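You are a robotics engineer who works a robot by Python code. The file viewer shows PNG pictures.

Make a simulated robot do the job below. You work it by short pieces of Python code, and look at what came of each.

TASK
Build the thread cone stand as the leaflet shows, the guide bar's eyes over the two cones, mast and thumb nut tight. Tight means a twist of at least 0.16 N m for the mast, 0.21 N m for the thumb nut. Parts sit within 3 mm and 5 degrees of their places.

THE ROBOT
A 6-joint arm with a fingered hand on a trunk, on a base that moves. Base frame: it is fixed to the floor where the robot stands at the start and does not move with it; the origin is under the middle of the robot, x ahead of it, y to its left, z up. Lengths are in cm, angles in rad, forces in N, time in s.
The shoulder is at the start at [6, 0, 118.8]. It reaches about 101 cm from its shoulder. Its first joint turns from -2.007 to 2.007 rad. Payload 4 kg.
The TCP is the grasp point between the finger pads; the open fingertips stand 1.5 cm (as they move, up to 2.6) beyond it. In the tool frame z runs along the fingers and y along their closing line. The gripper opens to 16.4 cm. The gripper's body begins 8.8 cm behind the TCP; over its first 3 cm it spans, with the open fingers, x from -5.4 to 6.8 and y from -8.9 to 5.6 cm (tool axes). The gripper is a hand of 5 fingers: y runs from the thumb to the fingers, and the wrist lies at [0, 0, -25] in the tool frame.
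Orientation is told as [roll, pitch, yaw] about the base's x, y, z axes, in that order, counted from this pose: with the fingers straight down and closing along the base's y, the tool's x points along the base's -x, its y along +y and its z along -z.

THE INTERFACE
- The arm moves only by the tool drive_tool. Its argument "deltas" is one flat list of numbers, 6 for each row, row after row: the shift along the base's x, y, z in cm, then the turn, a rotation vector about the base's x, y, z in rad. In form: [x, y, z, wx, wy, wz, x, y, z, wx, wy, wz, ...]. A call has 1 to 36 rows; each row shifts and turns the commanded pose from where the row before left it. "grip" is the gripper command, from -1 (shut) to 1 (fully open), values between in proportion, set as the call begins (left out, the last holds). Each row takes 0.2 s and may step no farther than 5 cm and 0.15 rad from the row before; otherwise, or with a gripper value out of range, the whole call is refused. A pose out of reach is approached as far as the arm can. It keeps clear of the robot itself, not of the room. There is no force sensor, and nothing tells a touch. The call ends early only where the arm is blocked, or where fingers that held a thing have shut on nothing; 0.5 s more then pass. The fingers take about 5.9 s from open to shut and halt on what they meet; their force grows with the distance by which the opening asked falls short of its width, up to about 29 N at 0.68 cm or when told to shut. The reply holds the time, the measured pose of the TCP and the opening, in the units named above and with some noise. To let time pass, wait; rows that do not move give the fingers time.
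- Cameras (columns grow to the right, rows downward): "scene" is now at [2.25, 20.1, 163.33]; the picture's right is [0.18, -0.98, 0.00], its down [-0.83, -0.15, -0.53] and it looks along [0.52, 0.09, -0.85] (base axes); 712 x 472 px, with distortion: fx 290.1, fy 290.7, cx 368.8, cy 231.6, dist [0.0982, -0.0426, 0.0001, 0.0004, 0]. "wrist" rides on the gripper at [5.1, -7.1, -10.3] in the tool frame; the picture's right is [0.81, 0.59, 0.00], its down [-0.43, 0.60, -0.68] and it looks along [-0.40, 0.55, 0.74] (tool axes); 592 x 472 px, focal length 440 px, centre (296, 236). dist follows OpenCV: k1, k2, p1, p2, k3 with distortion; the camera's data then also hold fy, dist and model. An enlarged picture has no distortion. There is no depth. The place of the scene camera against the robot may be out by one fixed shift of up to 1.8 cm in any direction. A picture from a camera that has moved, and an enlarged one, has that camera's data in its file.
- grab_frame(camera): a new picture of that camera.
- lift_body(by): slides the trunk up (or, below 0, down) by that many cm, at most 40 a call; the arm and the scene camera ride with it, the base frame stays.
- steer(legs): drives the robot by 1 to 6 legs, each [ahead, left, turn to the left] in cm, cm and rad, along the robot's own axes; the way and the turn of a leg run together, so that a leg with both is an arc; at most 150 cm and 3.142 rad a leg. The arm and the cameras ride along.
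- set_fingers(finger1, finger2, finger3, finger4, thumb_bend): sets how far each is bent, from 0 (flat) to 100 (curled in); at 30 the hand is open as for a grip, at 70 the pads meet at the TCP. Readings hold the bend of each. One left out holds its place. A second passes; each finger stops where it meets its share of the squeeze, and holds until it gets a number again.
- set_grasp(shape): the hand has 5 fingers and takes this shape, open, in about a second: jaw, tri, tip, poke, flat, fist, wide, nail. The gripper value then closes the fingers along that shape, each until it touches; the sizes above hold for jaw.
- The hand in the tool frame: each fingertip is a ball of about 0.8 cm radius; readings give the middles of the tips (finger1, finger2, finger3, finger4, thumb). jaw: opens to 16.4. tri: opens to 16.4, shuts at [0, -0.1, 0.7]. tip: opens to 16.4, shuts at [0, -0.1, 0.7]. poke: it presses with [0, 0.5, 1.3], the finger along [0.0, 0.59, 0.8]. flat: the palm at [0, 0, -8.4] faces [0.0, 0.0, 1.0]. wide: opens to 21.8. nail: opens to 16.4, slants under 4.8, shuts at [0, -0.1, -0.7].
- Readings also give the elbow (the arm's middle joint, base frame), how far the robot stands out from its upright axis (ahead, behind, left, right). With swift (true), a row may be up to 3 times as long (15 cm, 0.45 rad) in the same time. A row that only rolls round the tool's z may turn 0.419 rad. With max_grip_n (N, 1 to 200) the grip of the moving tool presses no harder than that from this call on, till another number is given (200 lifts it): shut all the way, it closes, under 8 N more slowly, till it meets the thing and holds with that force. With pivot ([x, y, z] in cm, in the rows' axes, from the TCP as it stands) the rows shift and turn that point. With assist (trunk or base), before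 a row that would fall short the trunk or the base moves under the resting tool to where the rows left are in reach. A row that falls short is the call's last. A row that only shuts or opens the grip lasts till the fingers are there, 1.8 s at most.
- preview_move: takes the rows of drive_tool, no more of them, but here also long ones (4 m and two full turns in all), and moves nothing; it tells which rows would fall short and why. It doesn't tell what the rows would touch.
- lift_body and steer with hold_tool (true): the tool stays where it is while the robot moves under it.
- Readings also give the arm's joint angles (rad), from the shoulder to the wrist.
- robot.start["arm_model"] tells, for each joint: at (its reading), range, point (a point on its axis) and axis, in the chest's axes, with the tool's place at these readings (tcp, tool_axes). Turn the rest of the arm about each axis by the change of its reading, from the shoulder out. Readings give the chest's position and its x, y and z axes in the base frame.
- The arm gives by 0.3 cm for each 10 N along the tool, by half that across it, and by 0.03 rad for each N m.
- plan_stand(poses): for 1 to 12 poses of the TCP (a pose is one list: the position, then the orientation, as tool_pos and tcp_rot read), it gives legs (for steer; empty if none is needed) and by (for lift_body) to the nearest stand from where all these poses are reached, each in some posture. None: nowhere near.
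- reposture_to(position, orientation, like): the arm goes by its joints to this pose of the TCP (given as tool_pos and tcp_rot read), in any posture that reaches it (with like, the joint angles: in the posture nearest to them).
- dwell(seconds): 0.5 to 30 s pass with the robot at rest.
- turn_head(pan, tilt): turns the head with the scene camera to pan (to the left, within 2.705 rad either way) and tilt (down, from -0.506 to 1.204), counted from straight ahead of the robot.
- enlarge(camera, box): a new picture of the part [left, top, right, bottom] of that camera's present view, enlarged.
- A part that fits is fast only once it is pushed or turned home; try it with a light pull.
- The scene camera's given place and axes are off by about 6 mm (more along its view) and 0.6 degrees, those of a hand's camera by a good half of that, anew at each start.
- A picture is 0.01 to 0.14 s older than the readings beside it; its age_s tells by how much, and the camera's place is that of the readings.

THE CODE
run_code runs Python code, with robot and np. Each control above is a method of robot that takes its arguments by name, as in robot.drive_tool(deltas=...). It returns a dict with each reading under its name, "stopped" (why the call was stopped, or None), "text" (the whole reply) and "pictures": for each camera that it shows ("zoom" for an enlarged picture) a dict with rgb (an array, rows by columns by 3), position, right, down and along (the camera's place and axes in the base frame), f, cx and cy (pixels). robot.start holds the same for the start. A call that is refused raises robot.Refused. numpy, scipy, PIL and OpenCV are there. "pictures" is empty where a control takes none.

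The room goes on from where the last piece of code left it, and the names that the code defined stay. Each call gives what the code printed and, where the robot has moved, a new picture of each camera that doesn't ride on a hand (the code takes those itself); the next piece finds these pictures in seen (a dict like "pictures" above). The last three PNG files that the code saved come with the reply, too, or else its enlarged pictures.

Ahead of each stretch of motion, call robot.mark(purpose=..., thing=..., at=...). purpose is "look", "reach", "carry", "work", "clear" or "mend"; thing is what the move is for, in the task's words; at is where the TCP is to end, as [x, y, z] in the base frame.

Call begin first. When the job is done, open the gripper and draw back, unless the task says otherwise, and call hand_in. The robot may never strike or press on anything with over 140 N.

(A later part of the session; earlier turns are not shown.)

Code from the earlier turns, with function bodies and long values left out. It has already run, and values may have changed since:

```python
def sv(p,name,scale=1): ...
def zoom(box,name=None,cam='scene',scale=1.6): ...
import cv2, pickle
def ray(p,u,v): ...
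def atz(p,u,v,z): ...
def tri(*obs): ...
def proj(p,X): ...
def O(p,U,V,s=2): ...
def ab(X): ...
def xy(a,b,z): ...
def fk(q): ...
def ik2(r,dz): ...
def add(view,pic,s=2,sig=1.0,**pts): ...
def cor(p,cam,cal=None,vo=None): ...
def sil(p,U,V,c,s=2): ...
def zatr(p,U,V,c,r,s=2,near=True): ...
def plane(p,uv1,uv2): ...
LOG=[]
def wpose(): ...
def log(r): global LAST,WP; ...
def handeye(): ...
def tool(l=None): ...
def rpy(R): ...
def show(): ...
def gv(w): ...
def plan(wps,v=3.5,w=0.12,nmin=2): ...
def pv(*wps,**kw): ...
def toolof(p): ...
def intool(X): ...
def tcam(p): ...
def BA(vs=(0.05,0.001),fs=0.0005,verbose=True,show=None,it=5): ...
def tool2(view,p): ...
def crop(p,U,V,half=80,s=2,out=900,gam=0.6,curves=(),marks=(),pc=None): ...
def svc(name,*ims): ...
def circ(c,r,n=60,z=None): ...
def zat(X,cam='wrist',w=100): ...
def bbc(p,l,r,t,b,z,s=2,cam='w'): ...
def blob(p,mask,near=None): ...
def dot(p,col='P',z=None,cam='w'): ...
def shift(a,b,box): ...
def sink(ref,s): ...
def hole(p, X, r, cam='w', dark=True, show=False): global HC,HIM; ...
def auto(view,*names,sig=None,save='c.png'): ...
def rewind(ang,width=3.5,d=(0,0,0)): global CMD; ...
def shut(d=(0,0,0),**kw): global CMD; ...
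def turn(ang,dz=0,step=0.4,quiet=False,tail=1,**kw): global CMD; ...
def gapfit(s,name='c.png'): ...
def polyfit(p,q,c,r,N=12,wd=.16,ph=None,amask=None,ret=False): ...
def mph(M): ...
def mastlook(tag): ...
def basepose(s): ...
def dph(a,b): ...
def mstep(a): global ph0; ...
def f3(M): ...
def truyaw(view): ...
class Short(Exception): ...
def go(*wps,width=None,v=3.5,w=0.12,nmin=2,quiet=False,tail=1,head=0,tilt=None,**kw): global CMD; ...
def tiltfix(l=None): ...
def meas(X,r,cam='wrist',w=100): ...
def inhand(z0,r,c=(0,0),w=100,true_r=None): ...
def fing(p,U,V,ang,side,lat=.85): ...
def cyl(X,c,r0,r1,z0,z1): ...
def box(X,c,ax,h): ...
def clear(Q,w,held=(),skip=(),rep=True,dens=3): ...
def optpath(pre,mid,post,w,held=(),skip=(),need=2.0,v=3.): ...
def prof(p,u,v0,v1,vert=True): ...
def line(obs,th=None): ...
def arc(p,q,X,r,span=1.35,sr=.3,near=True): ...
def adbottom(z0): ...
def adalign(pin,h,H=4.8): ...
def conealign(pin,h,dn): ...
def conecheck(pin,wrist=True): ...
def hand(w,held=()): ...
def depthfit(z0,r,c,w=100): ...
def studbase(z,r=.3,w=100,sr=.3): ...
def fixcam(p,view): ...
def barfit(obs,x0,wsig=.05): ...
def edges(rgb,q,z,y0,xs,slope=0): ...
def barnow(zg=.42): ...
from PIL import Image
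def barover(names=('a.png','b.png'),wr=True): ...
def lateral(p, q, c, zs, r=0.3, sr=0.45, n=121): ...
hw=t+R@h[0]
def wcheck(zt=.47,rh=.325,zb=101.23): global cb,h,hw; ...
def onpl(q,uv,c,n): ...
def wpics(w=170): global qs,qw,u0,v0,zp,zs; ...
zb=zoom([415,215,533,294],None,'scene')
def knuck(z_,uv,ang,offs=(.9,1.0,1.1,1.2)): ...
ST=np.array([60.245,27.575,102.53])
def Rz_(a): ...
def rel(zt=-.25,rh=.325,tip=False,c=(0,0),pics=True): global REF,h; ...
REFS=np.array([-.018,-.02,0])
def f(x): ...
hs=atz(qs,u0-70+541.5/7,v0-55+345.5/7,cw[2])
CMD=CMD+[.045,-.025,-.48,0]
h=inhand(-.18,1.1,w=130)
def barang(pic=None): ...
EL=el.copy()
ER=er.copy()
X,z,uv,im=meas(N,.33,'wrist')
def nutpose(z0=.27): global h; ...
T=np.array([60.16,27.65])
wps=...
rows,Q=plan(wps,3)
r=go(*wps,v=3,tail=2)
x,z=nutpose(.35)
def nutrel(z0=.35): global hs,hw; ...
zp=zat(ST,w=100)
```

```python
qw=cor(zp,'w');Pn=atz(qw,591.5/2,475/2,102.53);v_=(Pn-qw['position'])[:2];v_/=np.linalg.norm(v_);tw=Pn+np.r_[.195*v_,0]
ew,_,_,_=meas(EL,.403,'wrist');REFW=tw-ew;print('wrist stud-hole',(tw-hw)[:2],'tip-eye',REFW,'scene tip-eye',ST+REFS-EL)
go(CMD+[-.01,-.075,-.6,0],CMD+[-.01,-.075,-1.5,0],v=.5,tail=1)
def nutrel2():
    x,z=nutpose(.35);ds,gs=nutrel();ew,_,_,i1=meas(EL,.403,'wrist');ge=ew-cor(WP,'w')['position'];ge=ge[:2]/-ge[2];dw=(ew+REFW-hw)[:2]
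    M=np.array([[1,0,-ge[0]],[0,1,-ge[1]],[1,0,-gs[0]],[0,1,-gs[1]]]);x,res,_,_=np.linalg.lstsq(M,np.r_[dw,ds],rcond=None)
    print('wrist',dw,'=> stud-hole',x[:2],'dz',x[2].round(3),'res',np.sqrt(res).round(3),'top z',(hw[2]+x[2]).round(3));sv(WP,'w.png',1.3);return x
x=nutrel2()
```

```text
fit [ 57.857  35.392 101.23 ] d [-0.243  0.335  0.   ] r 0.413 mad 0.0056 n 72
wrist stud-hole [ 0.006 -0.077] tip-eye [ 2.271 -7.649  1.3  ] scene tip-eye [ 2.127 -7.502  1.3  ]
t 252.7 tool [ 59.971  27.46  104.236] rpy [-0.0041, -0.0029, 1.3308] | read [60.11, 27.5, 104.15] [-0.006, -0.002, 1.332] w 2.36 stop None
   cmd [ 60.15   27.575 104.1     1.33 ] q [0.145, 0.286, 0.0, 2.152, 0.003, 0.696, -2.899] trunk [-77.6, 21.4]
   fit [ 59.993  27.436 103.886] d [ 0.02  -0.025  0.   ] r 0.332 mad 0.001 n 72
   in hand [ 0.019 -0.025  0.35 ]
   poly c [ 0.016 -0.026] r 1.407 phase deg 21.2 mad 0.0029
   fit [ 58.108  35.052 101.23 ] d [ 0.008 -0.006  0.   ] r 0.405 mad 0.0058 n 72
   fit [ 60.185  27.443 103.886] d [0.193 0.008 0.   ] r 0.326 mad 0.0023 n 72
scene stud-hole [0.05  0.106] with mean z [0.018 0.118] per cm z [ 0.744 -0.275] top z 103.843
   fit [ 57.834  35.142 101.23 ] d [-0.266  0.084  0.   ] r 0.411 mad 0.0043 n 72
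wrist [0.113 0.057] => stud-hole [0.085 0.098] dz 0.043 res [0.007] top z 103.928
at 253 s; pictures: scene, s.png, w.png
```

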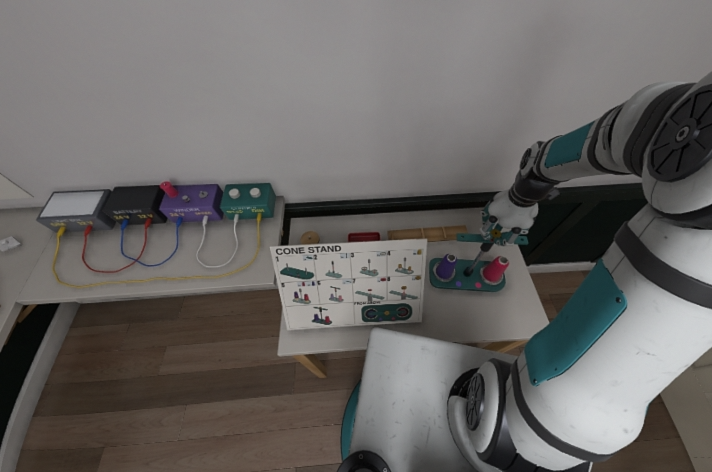

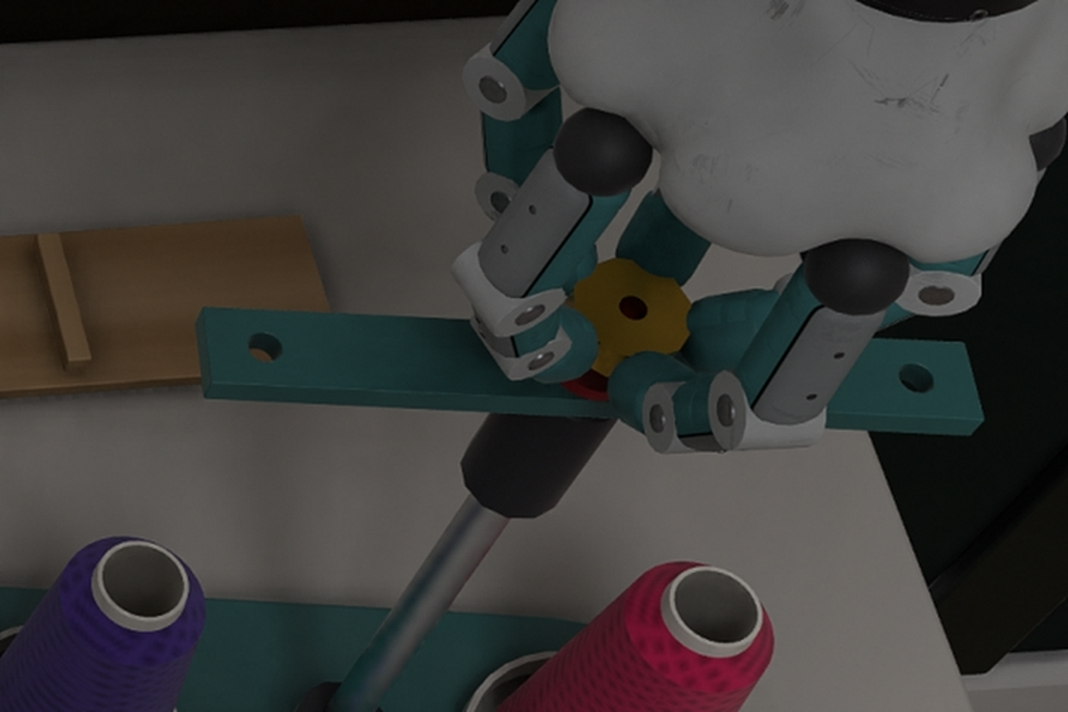

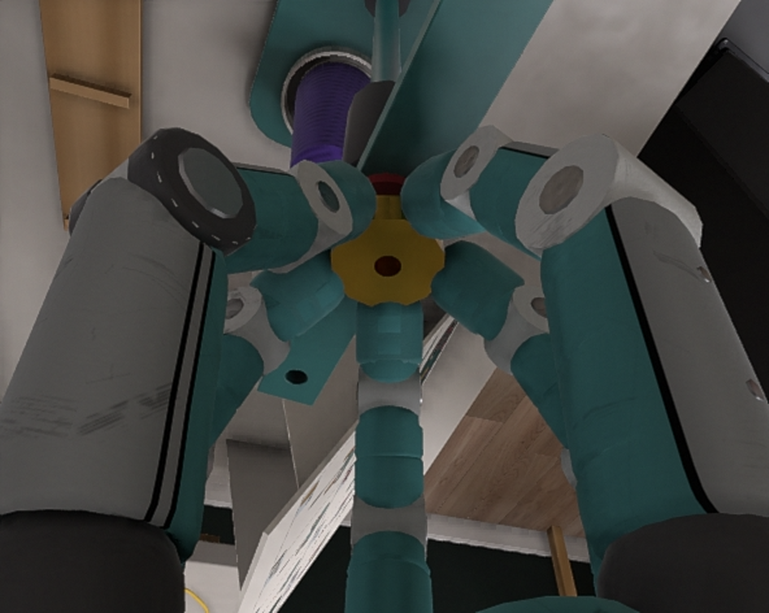

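```python
r=robot.drive_tool(deltas=[.04,.06,-.1,0,0,0, 0,0,-.25,0,0,0, 0,0,-.25,0,0,0, 0,0,0,0,0,0]);CMD=CMD+[.04,.06,-.6,0];log(r);show();print(r['fingertips'])
x=nutrel2()
```

```text
t 253.6 tool [ 60.186  27.677 103.725] rpy [-0.0081, -0.0043, 1.332] | read [59.97, 27.69, 103.79] [-0.005, -0.003, 1.332] w 2.37 stop None
   cmd [ 60.19   27.635 103.5     1.33 ] q [0.143, 0.298, 0.0, 2.15, 0.003, 0.686, -2.897] trunk [-77.6, 21.4]
[[1.88, -0.61, 0.6], [1.09, 1.48, 0.55], [-1.07, 1.38, 0.61], [-1.77, -0.6, 0.64], [-0.02, -1.82, 0.63]]
   fit [ 60.188  27.689 103.375] d [-0.002  0.012  0.   ] r 0.333 mad 0.0011 n 72
   in hand [-0.011  0.005  0.35 ]
   poly c [-0.013  0.008] r 1.414 phase deg 21.2 mad 0.0033
   fit [ 58.109  35.043 101.23 ] d [ 0.009 -0.014  0.   ] r 0.407 mad 0.0045 n 72
   fit [ 60.356  27.484 103.375] d [ 0.169 -0.206  0.   ] r 0.325 mad 0.0023 n 72
scene stud-hole [-0.12   0.057] with mean z [-0.096  0.048] per cm z [ 0.741 -0.272] top z 103.408
   fit [ 58.019  35.19  101.23 ] d [-0.081  0.132  0.   ] r 0.409 mad 0.0043 n 72
wrist [ 0.103 -0.149] => stud-hole [0.003 0.019] dz 0.159 res [0.011] top z 103.534
at 254 s; pictures: scene, s.png, w.png
```

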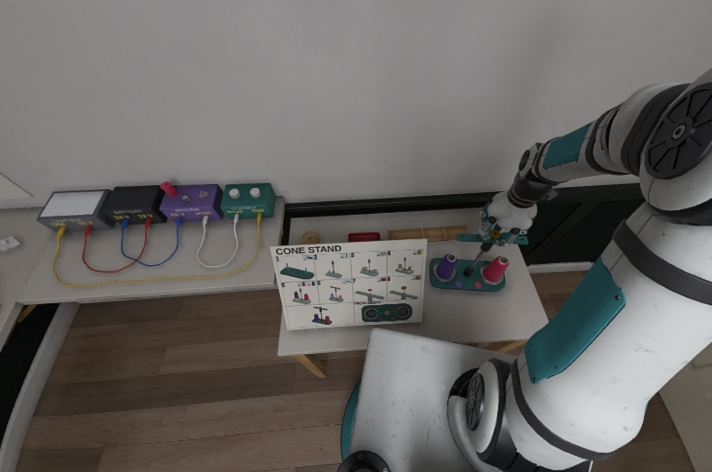

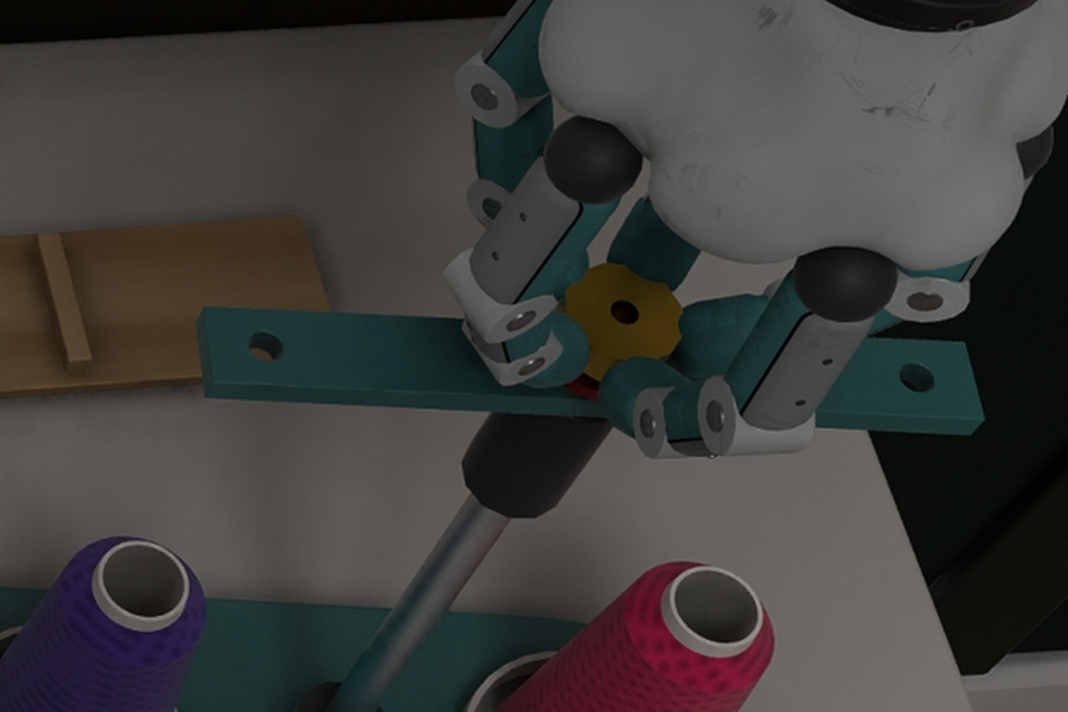

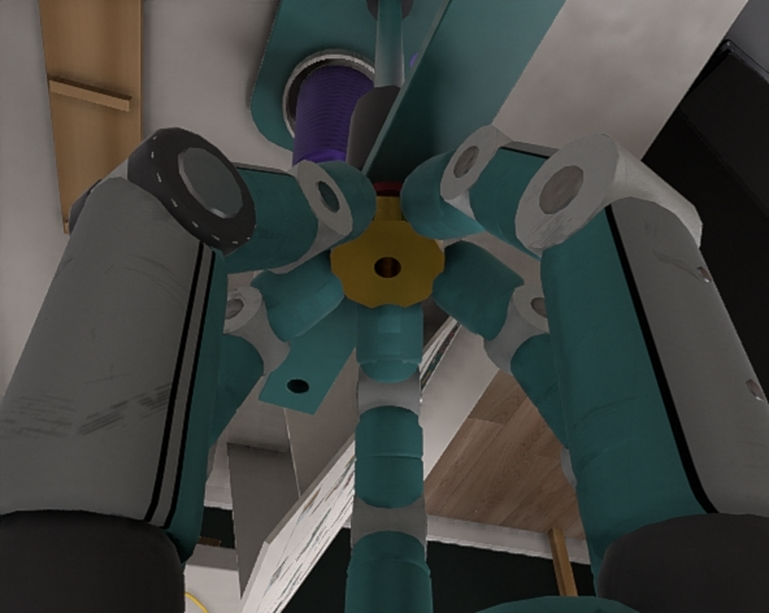

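```python
NZ=[103.5]
def nutz(pic='s.png'):
    zs=zoom([440,206,535,269],pic,'scene',1.5);qs=cor(zs,'s')
    import io,contextlib
    with contextlib.redirect_stdout(io.StringIO()) as f:
        hole(zs,EL.copy(),.403,'s');el=HC.copy();hole(zs,ER.copy(),.403,'s');er=HC.copy()
        S=ST+REFS;hole(zs,np.r_[S[:2],NZ[-1]-.05],.33,'s');hs=HC.copy()
    mads=[l.split('mad')[1].split()[0] for l in f.getvalue().strip().split('\n')]
    gs=hs-qs['position'];gs=gs[:2]/-gs[2];ds=(S+((el-EL)+(er-ER))/2*(float(mads[1])<.009)-hs)[:2];e=-(ds@gs)/(gs@gs)
    print('   nut top z',(hs[2]+e).round(3),'lateral',(ds+gs*e),'eyes',(el-EL)[:2],(er-ER)[:2],'mads',mads);
    if float(mads[2])<.007: NZ.append(hs[2]+e)
    return hs[2]+e
nutz(None)
robot.mark(purpose='work',thing='thumb nut',at=[*CMD[:2],103.1])
r=turn(-5.75,dz=-.03);print(r['fingertips'])
nutz();x,z=nutpose(.35);sv(WP,'w.png',1.3)
```

```text
nut top z 103.549 lateral [0.001 0.004] eyes [ 0.009 -0.014] [-0.006 -0.027] mads ['0.0045', '0.0035', '0.002']
t 257.4 tool [ 60.302  27.629 103.675] rpy [-0.001, -0.0061, 1.859] | read [60.06, 27.55, 103.73] [-0.004, -0.005, 1.86] w 2.42 stop None
   cmd [ 60.19   27.635 103.47   -4.42 ] q [0.147, 0.304, 0.0, 2.145, 0.01, 0.693, 2.848] trunk [-77.6, 21.4]
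   yaw -4.42 lag mrad -3.2 cam -4.2 z lag 0.232
[[1.88, -0.61, 0.6], [1.09, 1.48, 0.55], [-1.15, 1.54, 0.54], [-1.77, -0.6, 0.64], [-0.02, -1.82, 0.63]]
   nut top z 103.733 lateral [-0.149 -0.416] eyes [ 0.03  -0.008] [0.045 0.22 ] mads ['0.0057', '0.016', '0.0132']
   fit [ 60.286  27.652 103.325] d [-0.016  0.022  0.   ] r 0.333 mad 0.0014 n 72
   in hand [-0.025  0.009  0.35 ]
   poly c [-0.027  0.013] r 1.414 phase deg 21.8 mad 0.0029
at 257 s; pictures: scene, s.png, w.png
```

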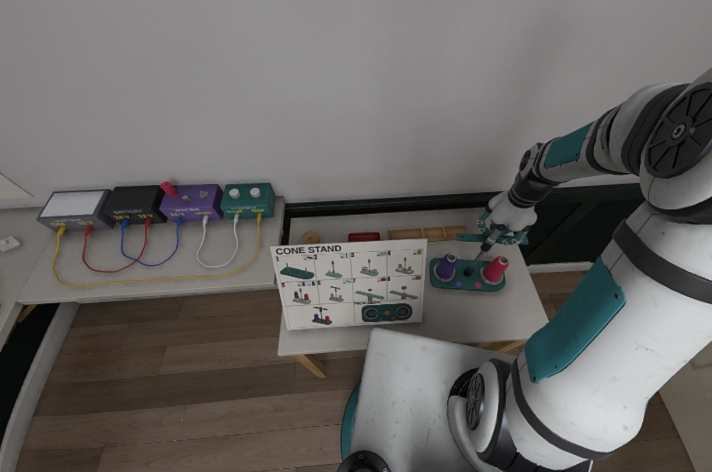

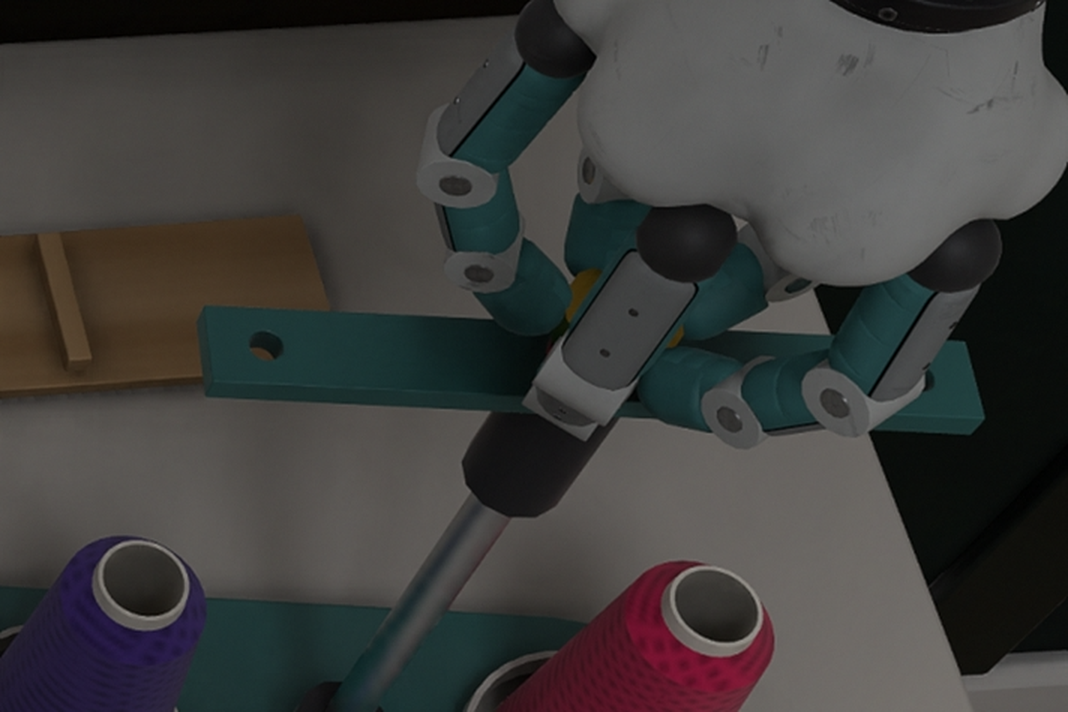

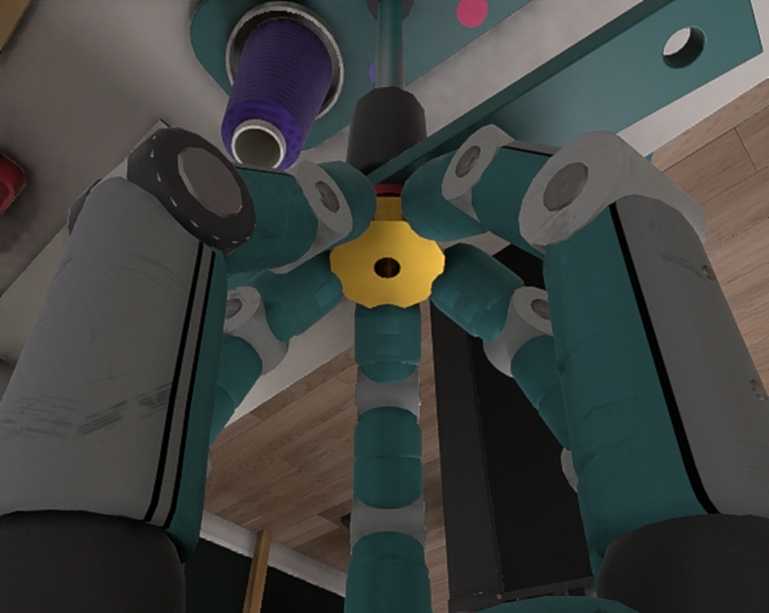

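```python
def gap(name):
    z=zoom([260,118,340,182],None,'wrist');Image.fromarray(np.clip(z['rgb'].astype(float)*1.6,0,255).astype(np.uint8)).save(name)
    m=z['rgb'][:,275:305].astype(float).mean(1);g=np.linalg.norm(np.gradient(cv2.GaussianBlur(m,(1,5),1),axis=0),axis=1)
    pk=[i for i in range(2,len(g)-2) if g[i]>3 and g[i]==g[max(0,i-4):i+5].max()];print('   edges',[(round(float((g[i-2:i+3]*np.arange(i-2,i+3)).sum()/g[i-2:i+3].sum()),1),m[min(i+5,471)].round().tolist()) for i in pk])
gap('a.png')
r=go(CMD+[0,0,.42,0],v=.3);print(r['fingertips'])
gap('b.png');x,z=nutpose(.35)
```

```text
edges [(139.0, [22.0, 28.0, 27.0]), (174.0, [64.0, 19.0, 21.0]), (221.8, [28.0, 8.0, 7.0]), (248.8, [106.0, 78.0, 26.0]), (385.6, [137.0, 104.0, 36.0])]
t 258.2 tool [ 60.153  27.47  103.73 ] rpy [0.0007, -0.0069, 1.8628] | read [60.2, 27.57, 103.78] [0.0, -0.005, 1.862] w 2.42 stop None
   cmd [ 60.19   27.635 103.89   -4.42 ] q [0.147, 0.297, 0.0, 2.149, 0.01, 0.696, 2.845] trunk [-77.6, 21.4]
[[1.88, -0.61, 0.6], [1.09, 1.48, 0.55], [-1.15, 1.54, 0.54], [-1.87, -0.65, 0.63], [-0.02, -1.82, 0.63]]
   edges [(159.0, [54.0, 15.0, 17.0]), (206.8, [26.0, 7.0, 6.0]), (234.1, [99.0, 72.0, 23.0]), (370.7, [133.0, 101.0, 35.0])]
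   fit [ 60.226  27.474 103.38 ] d [0.074 0.002 0.   ] r 0.329 mad 0.001 n 72
   in hand [ 0.019 -0.071  0.35 ]
   poly c [ 0.018 -0.068] r 1.396 phase deg 21.8 mad 0.0039
at 258 s; pictures: scene, a.png, b.png
```

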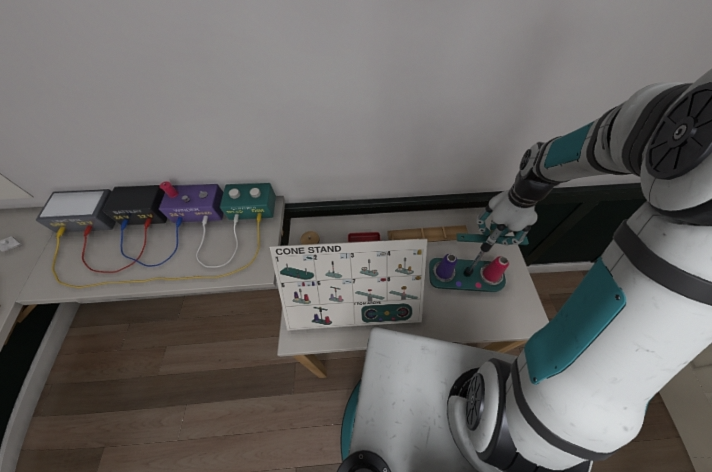

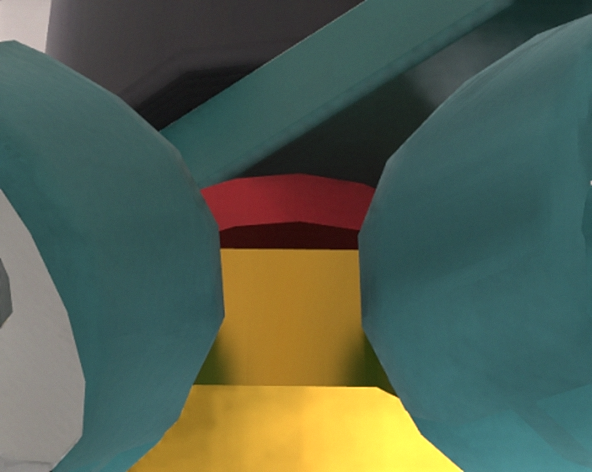

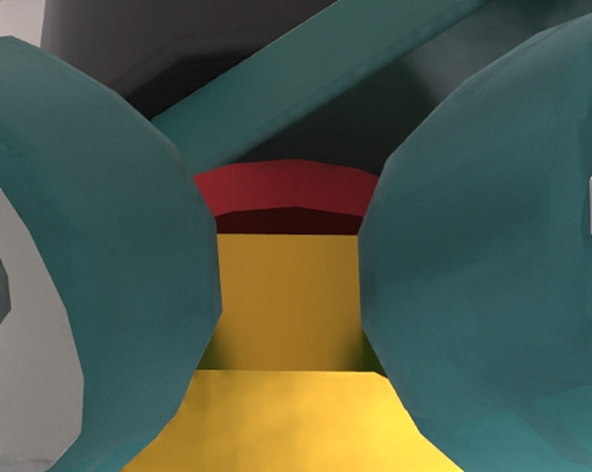

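```python
r=rewind(5.8,width=3.7,d=(0,0,-.32))
zt_=nutz();x,z=nutpose(tool()[0][2]-zt_);sv(WP,'w.png',1.3);gap('a.png')
```

```text
t 262.9 tool [ 60.067  27.452 103.628] rpy [-0.0028, 0.0005, 1.3787] | read [60.09, 27.44, 103.58] [-0.004, 0.0, 1.379] w 3.72 stop None
   cmd [ 60.19   27.635 103.57    1.38 ] q [0.143, 0.3, 0.0, 2.15, 0.0, 0.686, -2.943] trunk [-77.6, 21.4]
   nut top z 103.461 lateral [0.001 0.003] eyes [0.017 0.   ] [ 0.009 -0.012] mads ['0.0042', '0.0021', '0.0013']
   fit [ 60.164  27.472 103.461] d [0.096 0.02  0.   ] r 0.329 mad 0.0012 n 72
   in hand [-0.038 -0.091  0.167]
   poly c [-0.04  -0.087] r 1.395 phase deg 24.2 mad 0.0021
   edges [(185.0, [49.0, 16.0, 17.0]), (232.9, [38.0, 13.0, 12.0]), (263.8, [41.0, 42.0, 11.0]), (401.8, [84.0, 65.0, 18.0])]
at 263 s; pictures: scene, s.png, w.png, a.png
```

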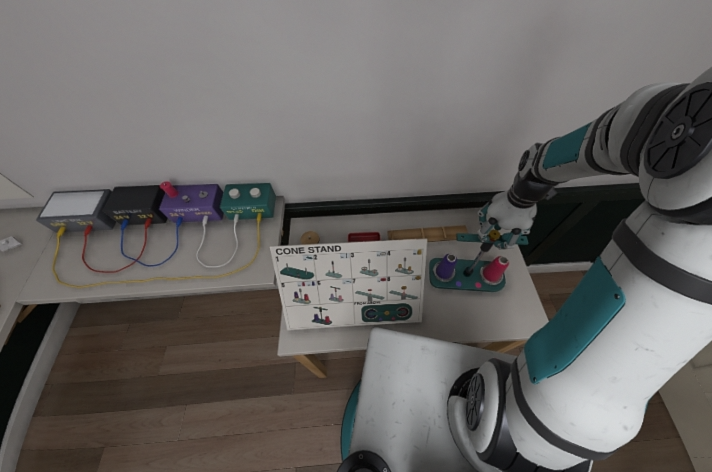

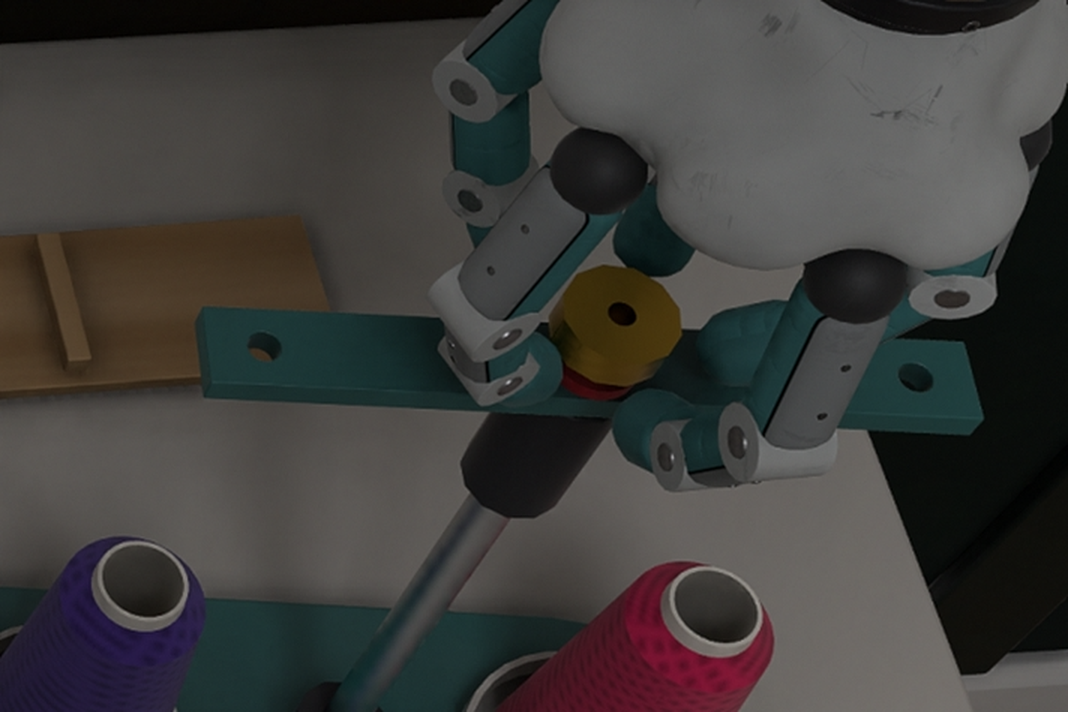

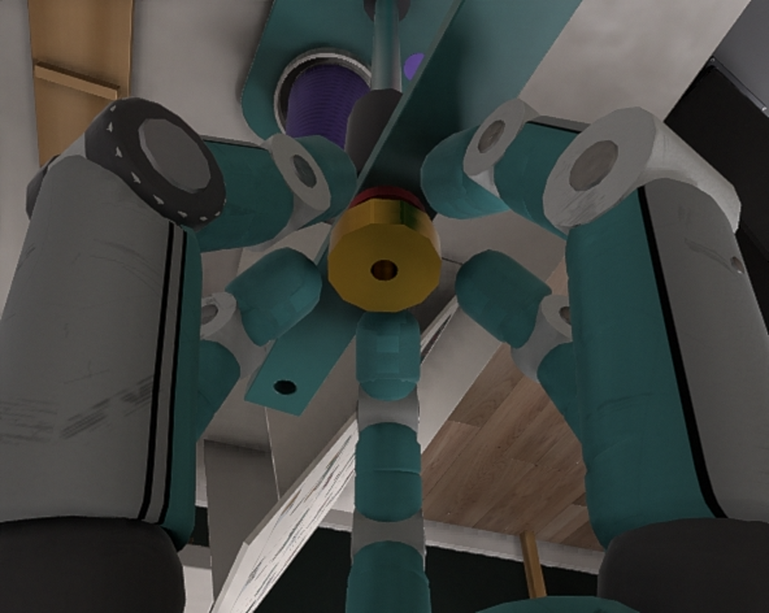

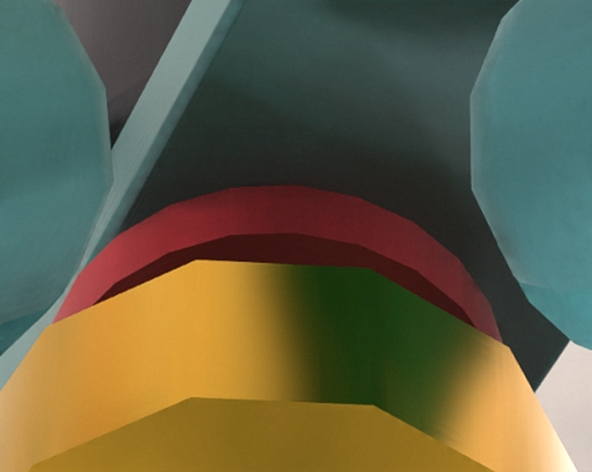

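```python
def stroke(ang=5.88,d=(0,0,0),zmin=103.07,back=None):
    shut(max_grip_n=8)
    r=turn(-ang,dz=-ang/62.83,quiet=True,tail=0)
    lag=r['lag']
    rewind(back or ang,width=3.7,d=(d[0],d[1],max(d[2],zmin-CMD[2]+.094)))
    return lag,nutz()
for i in range(4):
    z0=NZ[-1];lag,z1=stroke(d=(.05,.03,0) if i==0 else (0,0,0))
    if not (.07<z0-z1<.12) or lag>12: print('CHECK');break
x,z=nutpose(tool()[0][2]-NZ[-1]);sv(WP,'w.png',1.3);print(NZ)
```

```text
t 264.5 tool [ 60.088  27.597 103.596] rpy [-0.0036, -0.0002, 1.3754] | read [60.1, 27.47, 103.59] [-0.004, -0.001, 1.375] w 2.12 stop None
   cmd [ 60.19   27.635 103.57    1.38 ] q [0.143, 0.298, 0.0, 2.152, 0.0, 0.686, -2.937] trunk [-77.6, 21.4]
   tips [[1.75, -0.64, 0.75], [0.91, 1.47, 0.69], [-1.14, 1.6, 0.69], [-1.83, -0.63, 0.69], [0.03, -1.93, 0.7]] [-0.056 -0.026  0.704]
   yaw -4.5 lag mrad 0.8 cam 0.8 z lag 0.064
t 273.0 tool [ 60.217  27.599 103.656] rpy [0.0002, -0.0009, 1.3808] | read [60.14, 27.45, 103.54] [-0.001, 0.0, 1.378] w 3.71 stop None
   cmd [ 60.24   27.665 103.476   1.38 ] q [0.143, 0.304, 0.0, 2.147, 0.002, 0.688, -2.944] trunk [-77.6, 21.4]
   nut top z 103.363 lateral [0.    0.001] eyes [0.008 0.008] [ 0.001 -0.006] mads ['0.0045', '0.0034', '0.0014']
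t 274.5 tool [ 60.174  27.551 103.521] rpy [-0.0007, -0.003, 1.3755] | read [60.19, 27.56, 103.6] [-0.001, -0.001, 1.377] w 2.09 stop None
   cmd [ 60.24   27.665 103.476   1.38 ] q [0.145, 0.304, 0.0, 2.149, 0.003, 0.688, -2.941] trunk [-77.6, 21.4]
   tips [[1.75, -0.47, 0.72], [1.13, 1.53, 0.7], [-1.1, 1.52, 0.62], [-1.79, -0.61, 0.63], [0.02, -1.87, 0.75]] [0.002 0.02  0.684]
   yaw -4.5 lag mrad -2.2 cam -5.0 z lag 0.126
t 282.9 tool [ 60.304  27.467 103.313] rpy [-0.0017, -0.001, 1.3842] | read [60.08, 27.5, 103.36] [-0.006, -0.001, 1.385] w 3.63 stop None
   cmd [ 60.24   27.665 103.383   1.38 ] q [0.145, 0.309, 0.0, 2.147, 0.0, 0.682, -2.95] trunk [-77.6, 21.4]
   nut top z 103.271 lateral [0.    0.001] eyes [0.021 0.002] [ 0.009 -0.011] mads ['0.0042', '0.0032', '0.0022']
t 284.3 tool [ 60.279  27.445 103.31 ] rpy [-0.0015, -0.0001, 1.3781] | read [60.09, 27.5, 103.34] [-0.004, 0.0, 1.379] w 2.03 stop None
   cmd [ 60.24   27.665 103.383   1.38 ] q [0.145, 0.307, 0.0, 2.149, 0.002, 0.681, -2.946] trunk [-77.6, 21.4]
   tips [[1.74, -0.63, 0.64], [1.06, 1.47, 0.62], [-1.15, 1.71, 0.75], [-1.81, -0.55, 0.59], [-0.01, -1.75, 0.76]] [-0.034  0.05   0.672]
   yaw -4.5 lag mrad -7.2 cam -6.0 z lag -0.064
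t 292.8 tool [ 60.159  27.503 103.373] rpy [-0.0033, -0.0051, 1.3794] | read [60.12, 27.51, 103.23] [-0.005, -0.005, 1.381] w 3.8 stop None
   cmd [ 60.24   27.665 103.289   1.38 ] q [0.145, 0.307, 0.0, 2.152, 0.005, 0.677, -2.948] trunk [-77.6, 21.4]
   nut top z 103.184 lateral [0.001 0.003] eyes [0.022 0.005] [ 0.012 -0.004] mads ['0.0043', '0.0036', '0.0016']
t 294.2 tool [ 60.145  27.46  103.22 ] rpy [-0.0051, -0.0031, 1.3776] | read [60.12, 27.51, 103.17] [-0.004, -0.002, 1.378] w 2.18 stop None
   cmd [ 60.24   27.665 103.289   1.38 ] q [0.145, 0.307, 0.0, 2.152, 0.005, 0.675, -2.946] trunk [-77.6, 21.4]
   tips [[1.84, -0.61, 0.62], [1.19, 1.48, 0.57], [-1.01, 1.48, 0.73], [-1.95, -0.69, 0.7], [0.03, -1.89, 0.7]] [ 0.02  -0.046  0.664]
   yaw -4.5 lag mrad 9.8 cam 10.1 z lag 0.082
t 302.5 tool [ 60.185  27.468 103.063] rpy [0.002, -0.0018, 1.3831] | read [60.2, 27.44, 103.12] [0.002, -0.003, 1.383] w 3.76 stop None
   cmd [ 60.24   27.665 103.196   1.38 ] q [0.147, 0.316, 0.0, 2.145, 0.005, 0.681, -2.953] trunk [-77.6, 21.4]
   nut top z 103.159 lateral [0.002 0.006] eyes [0.293 0.079] [-0.26  -0.074] mads ['0.0042', '0.0037', '0.0016']
CHECK
   fit [ 60.261  27.459 103.159] d [ 0.075 -0.009  0.   ] r 0.326 mad 0.0023 n 72
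   in hand [-0.005 -0.076 -0.096]
   poly c [-0.006 -0.077] r 1.384 phase deg 3.9 mad 0.0019
[103.5, np.float64(103.54916364476831), np.float64(103.46053995741072), np.float64(103.36253470029811), np.float64(103.27061934476984), np.float64(103.18425676715218), np.float64(103.15903438454009)]
at 302 s; pictures: scene, s.png, w.png
```

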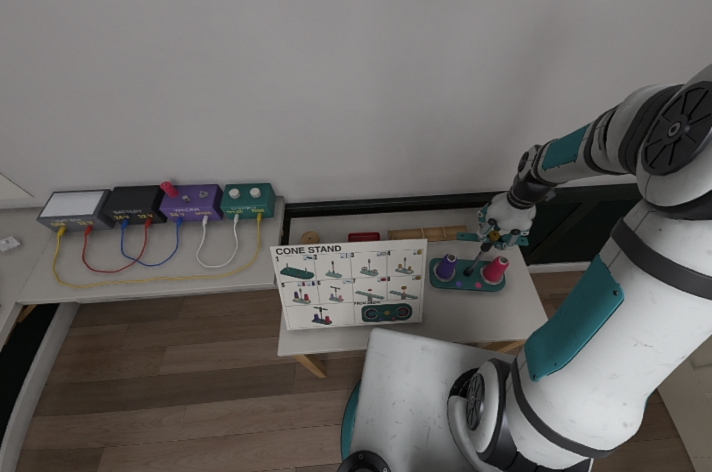

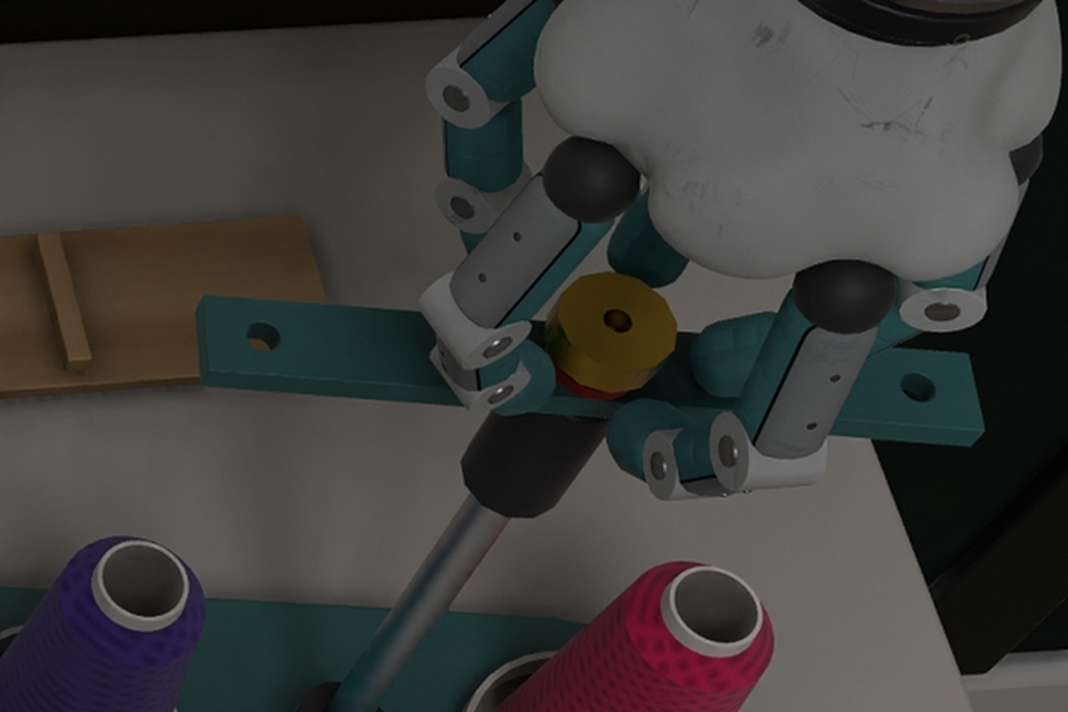

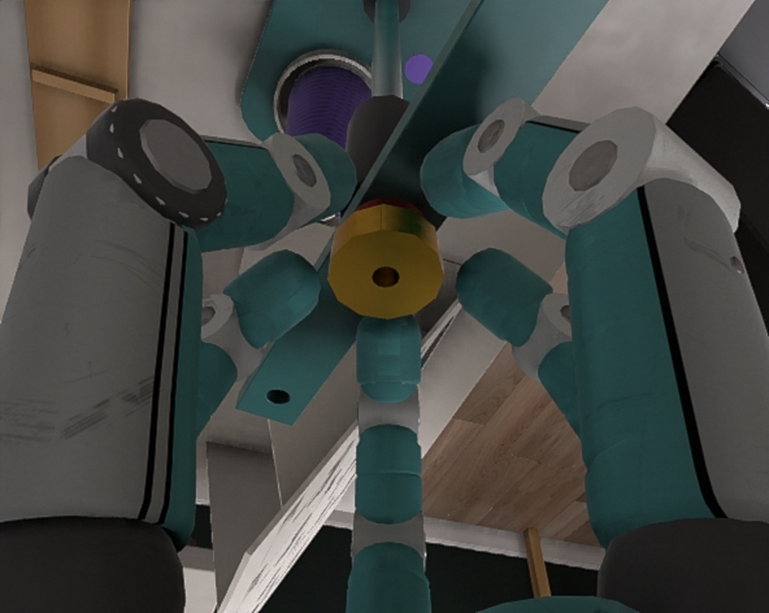

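```python
zn=zoom([415,215,533,294],None,'scene')
def cr(z,b,s=6): return np.array(Image.fromarray(np.clip(z['rgb'][b[1]:b[3],b[0]:b[2]].astype(float)*2.2,0,255).astype(np.uint8)).resize(((b[2]-b[0])*s,(b[3]-b[1])*s),Image.BICUBIC))
b1=(385,155,475,235);b2=(285,298,375,378)
Image.fromarray(np.vstack([np.hstack([cr(zb,b1),cr(zn,b1)]),np.hstack([cr(zb,b2),cr(zn,b2)])])).save('a.png')
s_=zoom([410,228,528,307],None,'scene');print(basepose(s_))
barang()
z=zoom([240,70,360,166],None,'wrist');Image.fromarray(np.clip(z['rgb'].astype(float)*2.2,0,255).astype(np.uint8)).resize((1184,944),Image.BICUBIC).save('b.png')
z=zoom([392,274,430,299],'c.png','scene',1.5)
for l in LOG[-14:]: print(l['r']['clock'],l['r']['tcp_rot'],l['r']['joint angles'][-1],l['r']['grip_width'],l['r']['fingertips'])
```

```text
base dots [56.483 26.483] ang 105.41
None
   fit [ 58.388  35.134 101.23 ] d [0.287 0.077 0.   ] r 0.406 mad 0.0043 n 72
   fit [ 62.084  19.97  101.23 ] d [-0.265 -0.078  0.   ] r 0.4 mad 0.004 n 72
bar angle -1.78 len 15.61 eye-pin [0.226 0.054] [-0.231 -0.087]
258.2 [0.0, -0.005, 1.862] 2.845 2.42 [[1.88, -0.61, 0.6], [1.09, 1.48, 0.55], [-1.15, 1.54, 0.54], [-1.87, -0.65, 0.63], [-0.02, -1.82, 0.63]]
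262.9 [-0.004, 0.0, 1.379] -2.943 3.72 [[2.58, -0.81, 0.68], [1.51, 2.24, 0.73], [-1.63, 2.11, 0.61], [-2.48, -0.79, 0.68], [-0.07, -2.64, 0.55]]
264.5 [-0.004, -0.001, 1.375] -2.937 2.12 [[1.75, -0.64, 0.75], [0.91, 1.47, 0.69], [-1.14, 1.6, 0.69], [-1.83, -0.63, 0.69], [0.03, -1.93, 0.7]]
268.2 [0.0, -0.004, 1.784] 2.927 2.09 [[1.8, -0.48, 0.74], [0.91, 1.47, 0.69], [-1.21, 1.53, 0.79], [-1.83, -0.63, 0.69], [0.03, -1.93, 0.7]]
273.0 [-0.001, 0.0, 1.378] -2.944 3.71 [[2.49, -0.75, 0.75], [1.46, 2.23, 0.63], [-1.53, 2.15, 0.6], [-2.71, -0.78, 0.75], [0.02, -2.65, 0.73]]
274.5 [-0.001, -0.001, 1.377] -2.941 2.09 [[1.75, -0.47, 0.72], [1.13, 1.53, 0.7], [-1.1, 1.52, 0.62], [-1.79, -0.61, 0.63], [0.02, -1.87, 0.75]]
278.1 [-0.002, -0.005, 1.781] 2.929 2.07 [[1.75, -0.47, 0.72], [1.13, 1.53, 0.7], [-1.1, 1.52, 0.62], [-1.91, -0.64, 0.67], [0.03, -1.83, 0.72]]
282.9 [-0.006, -0.001, 1.385] -2.95 3.63 [[2.49, -0.78, 0.76], [1.66, 2.19, 0.57], [-1.61, 2.13, 0.67], [-2.57, -0.95, 0.5], [0.03, -2.6, 0.73]]
284.3 [-0.004, 0.0, 1.379] -2.946 2.03 [[1.74, -0.63, 0.64], [1.06, 1.47, 0.62], [-1.15, 1.71, 0.75], [-1.81, -0.55, 0.59], [-0.01, -1.75, 0.76]]
288.0 [-0.008, -0.007, 1.776] 2.927 2.03 [[1.66, -0.57, 0.77], [1.06, 1.47, 0.62], [-1.2, 1.56, 0.61], [-1.81, -0.55, 0.59], [-0.01, -1.75, 0.76]]
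292.8 [-0.005, -0.005, 1.381] -2.948 3.8 [[2.49, -0.86, 0.58], [1.59, 2.17, 0.64], [-1.52, 2.22, 0.56], [-2.65, -0.83, 0.59], [-0.05, -2.7, 0.61]]
294.2 [-0.004, -0.002, 1.378] -2.946 2.18 [[1.84, -0.61, 0.62], [1.19, 1.48, 0.57], [-1.01, 1.48, 0.73], [-1.95, -0.69, 0.7], [0.03, -1.89, 0.7]]
297.9 [-0.005, -0.005, 1.793] 2.916 2.15 [[1.9, -0.32, 0.59], [1.15, 1.35, 0.64], [-0.98, 1.49, 0.65], [-1.98, -0.58, 0.66], [0.03, -1.89, 0.7]]
302.5 [0.002, -0.003, 1.383] -2.953 3.76 [[2.47, -0.74, 0.66], [1.62, 2.11, 0.66], [-1.51, 2.24, 0.65], [-2.54, -0.8, 0.64], [0.02, -2.66, 0.72]]
at 302 s; pictures: a.png, b.png, c.png
```

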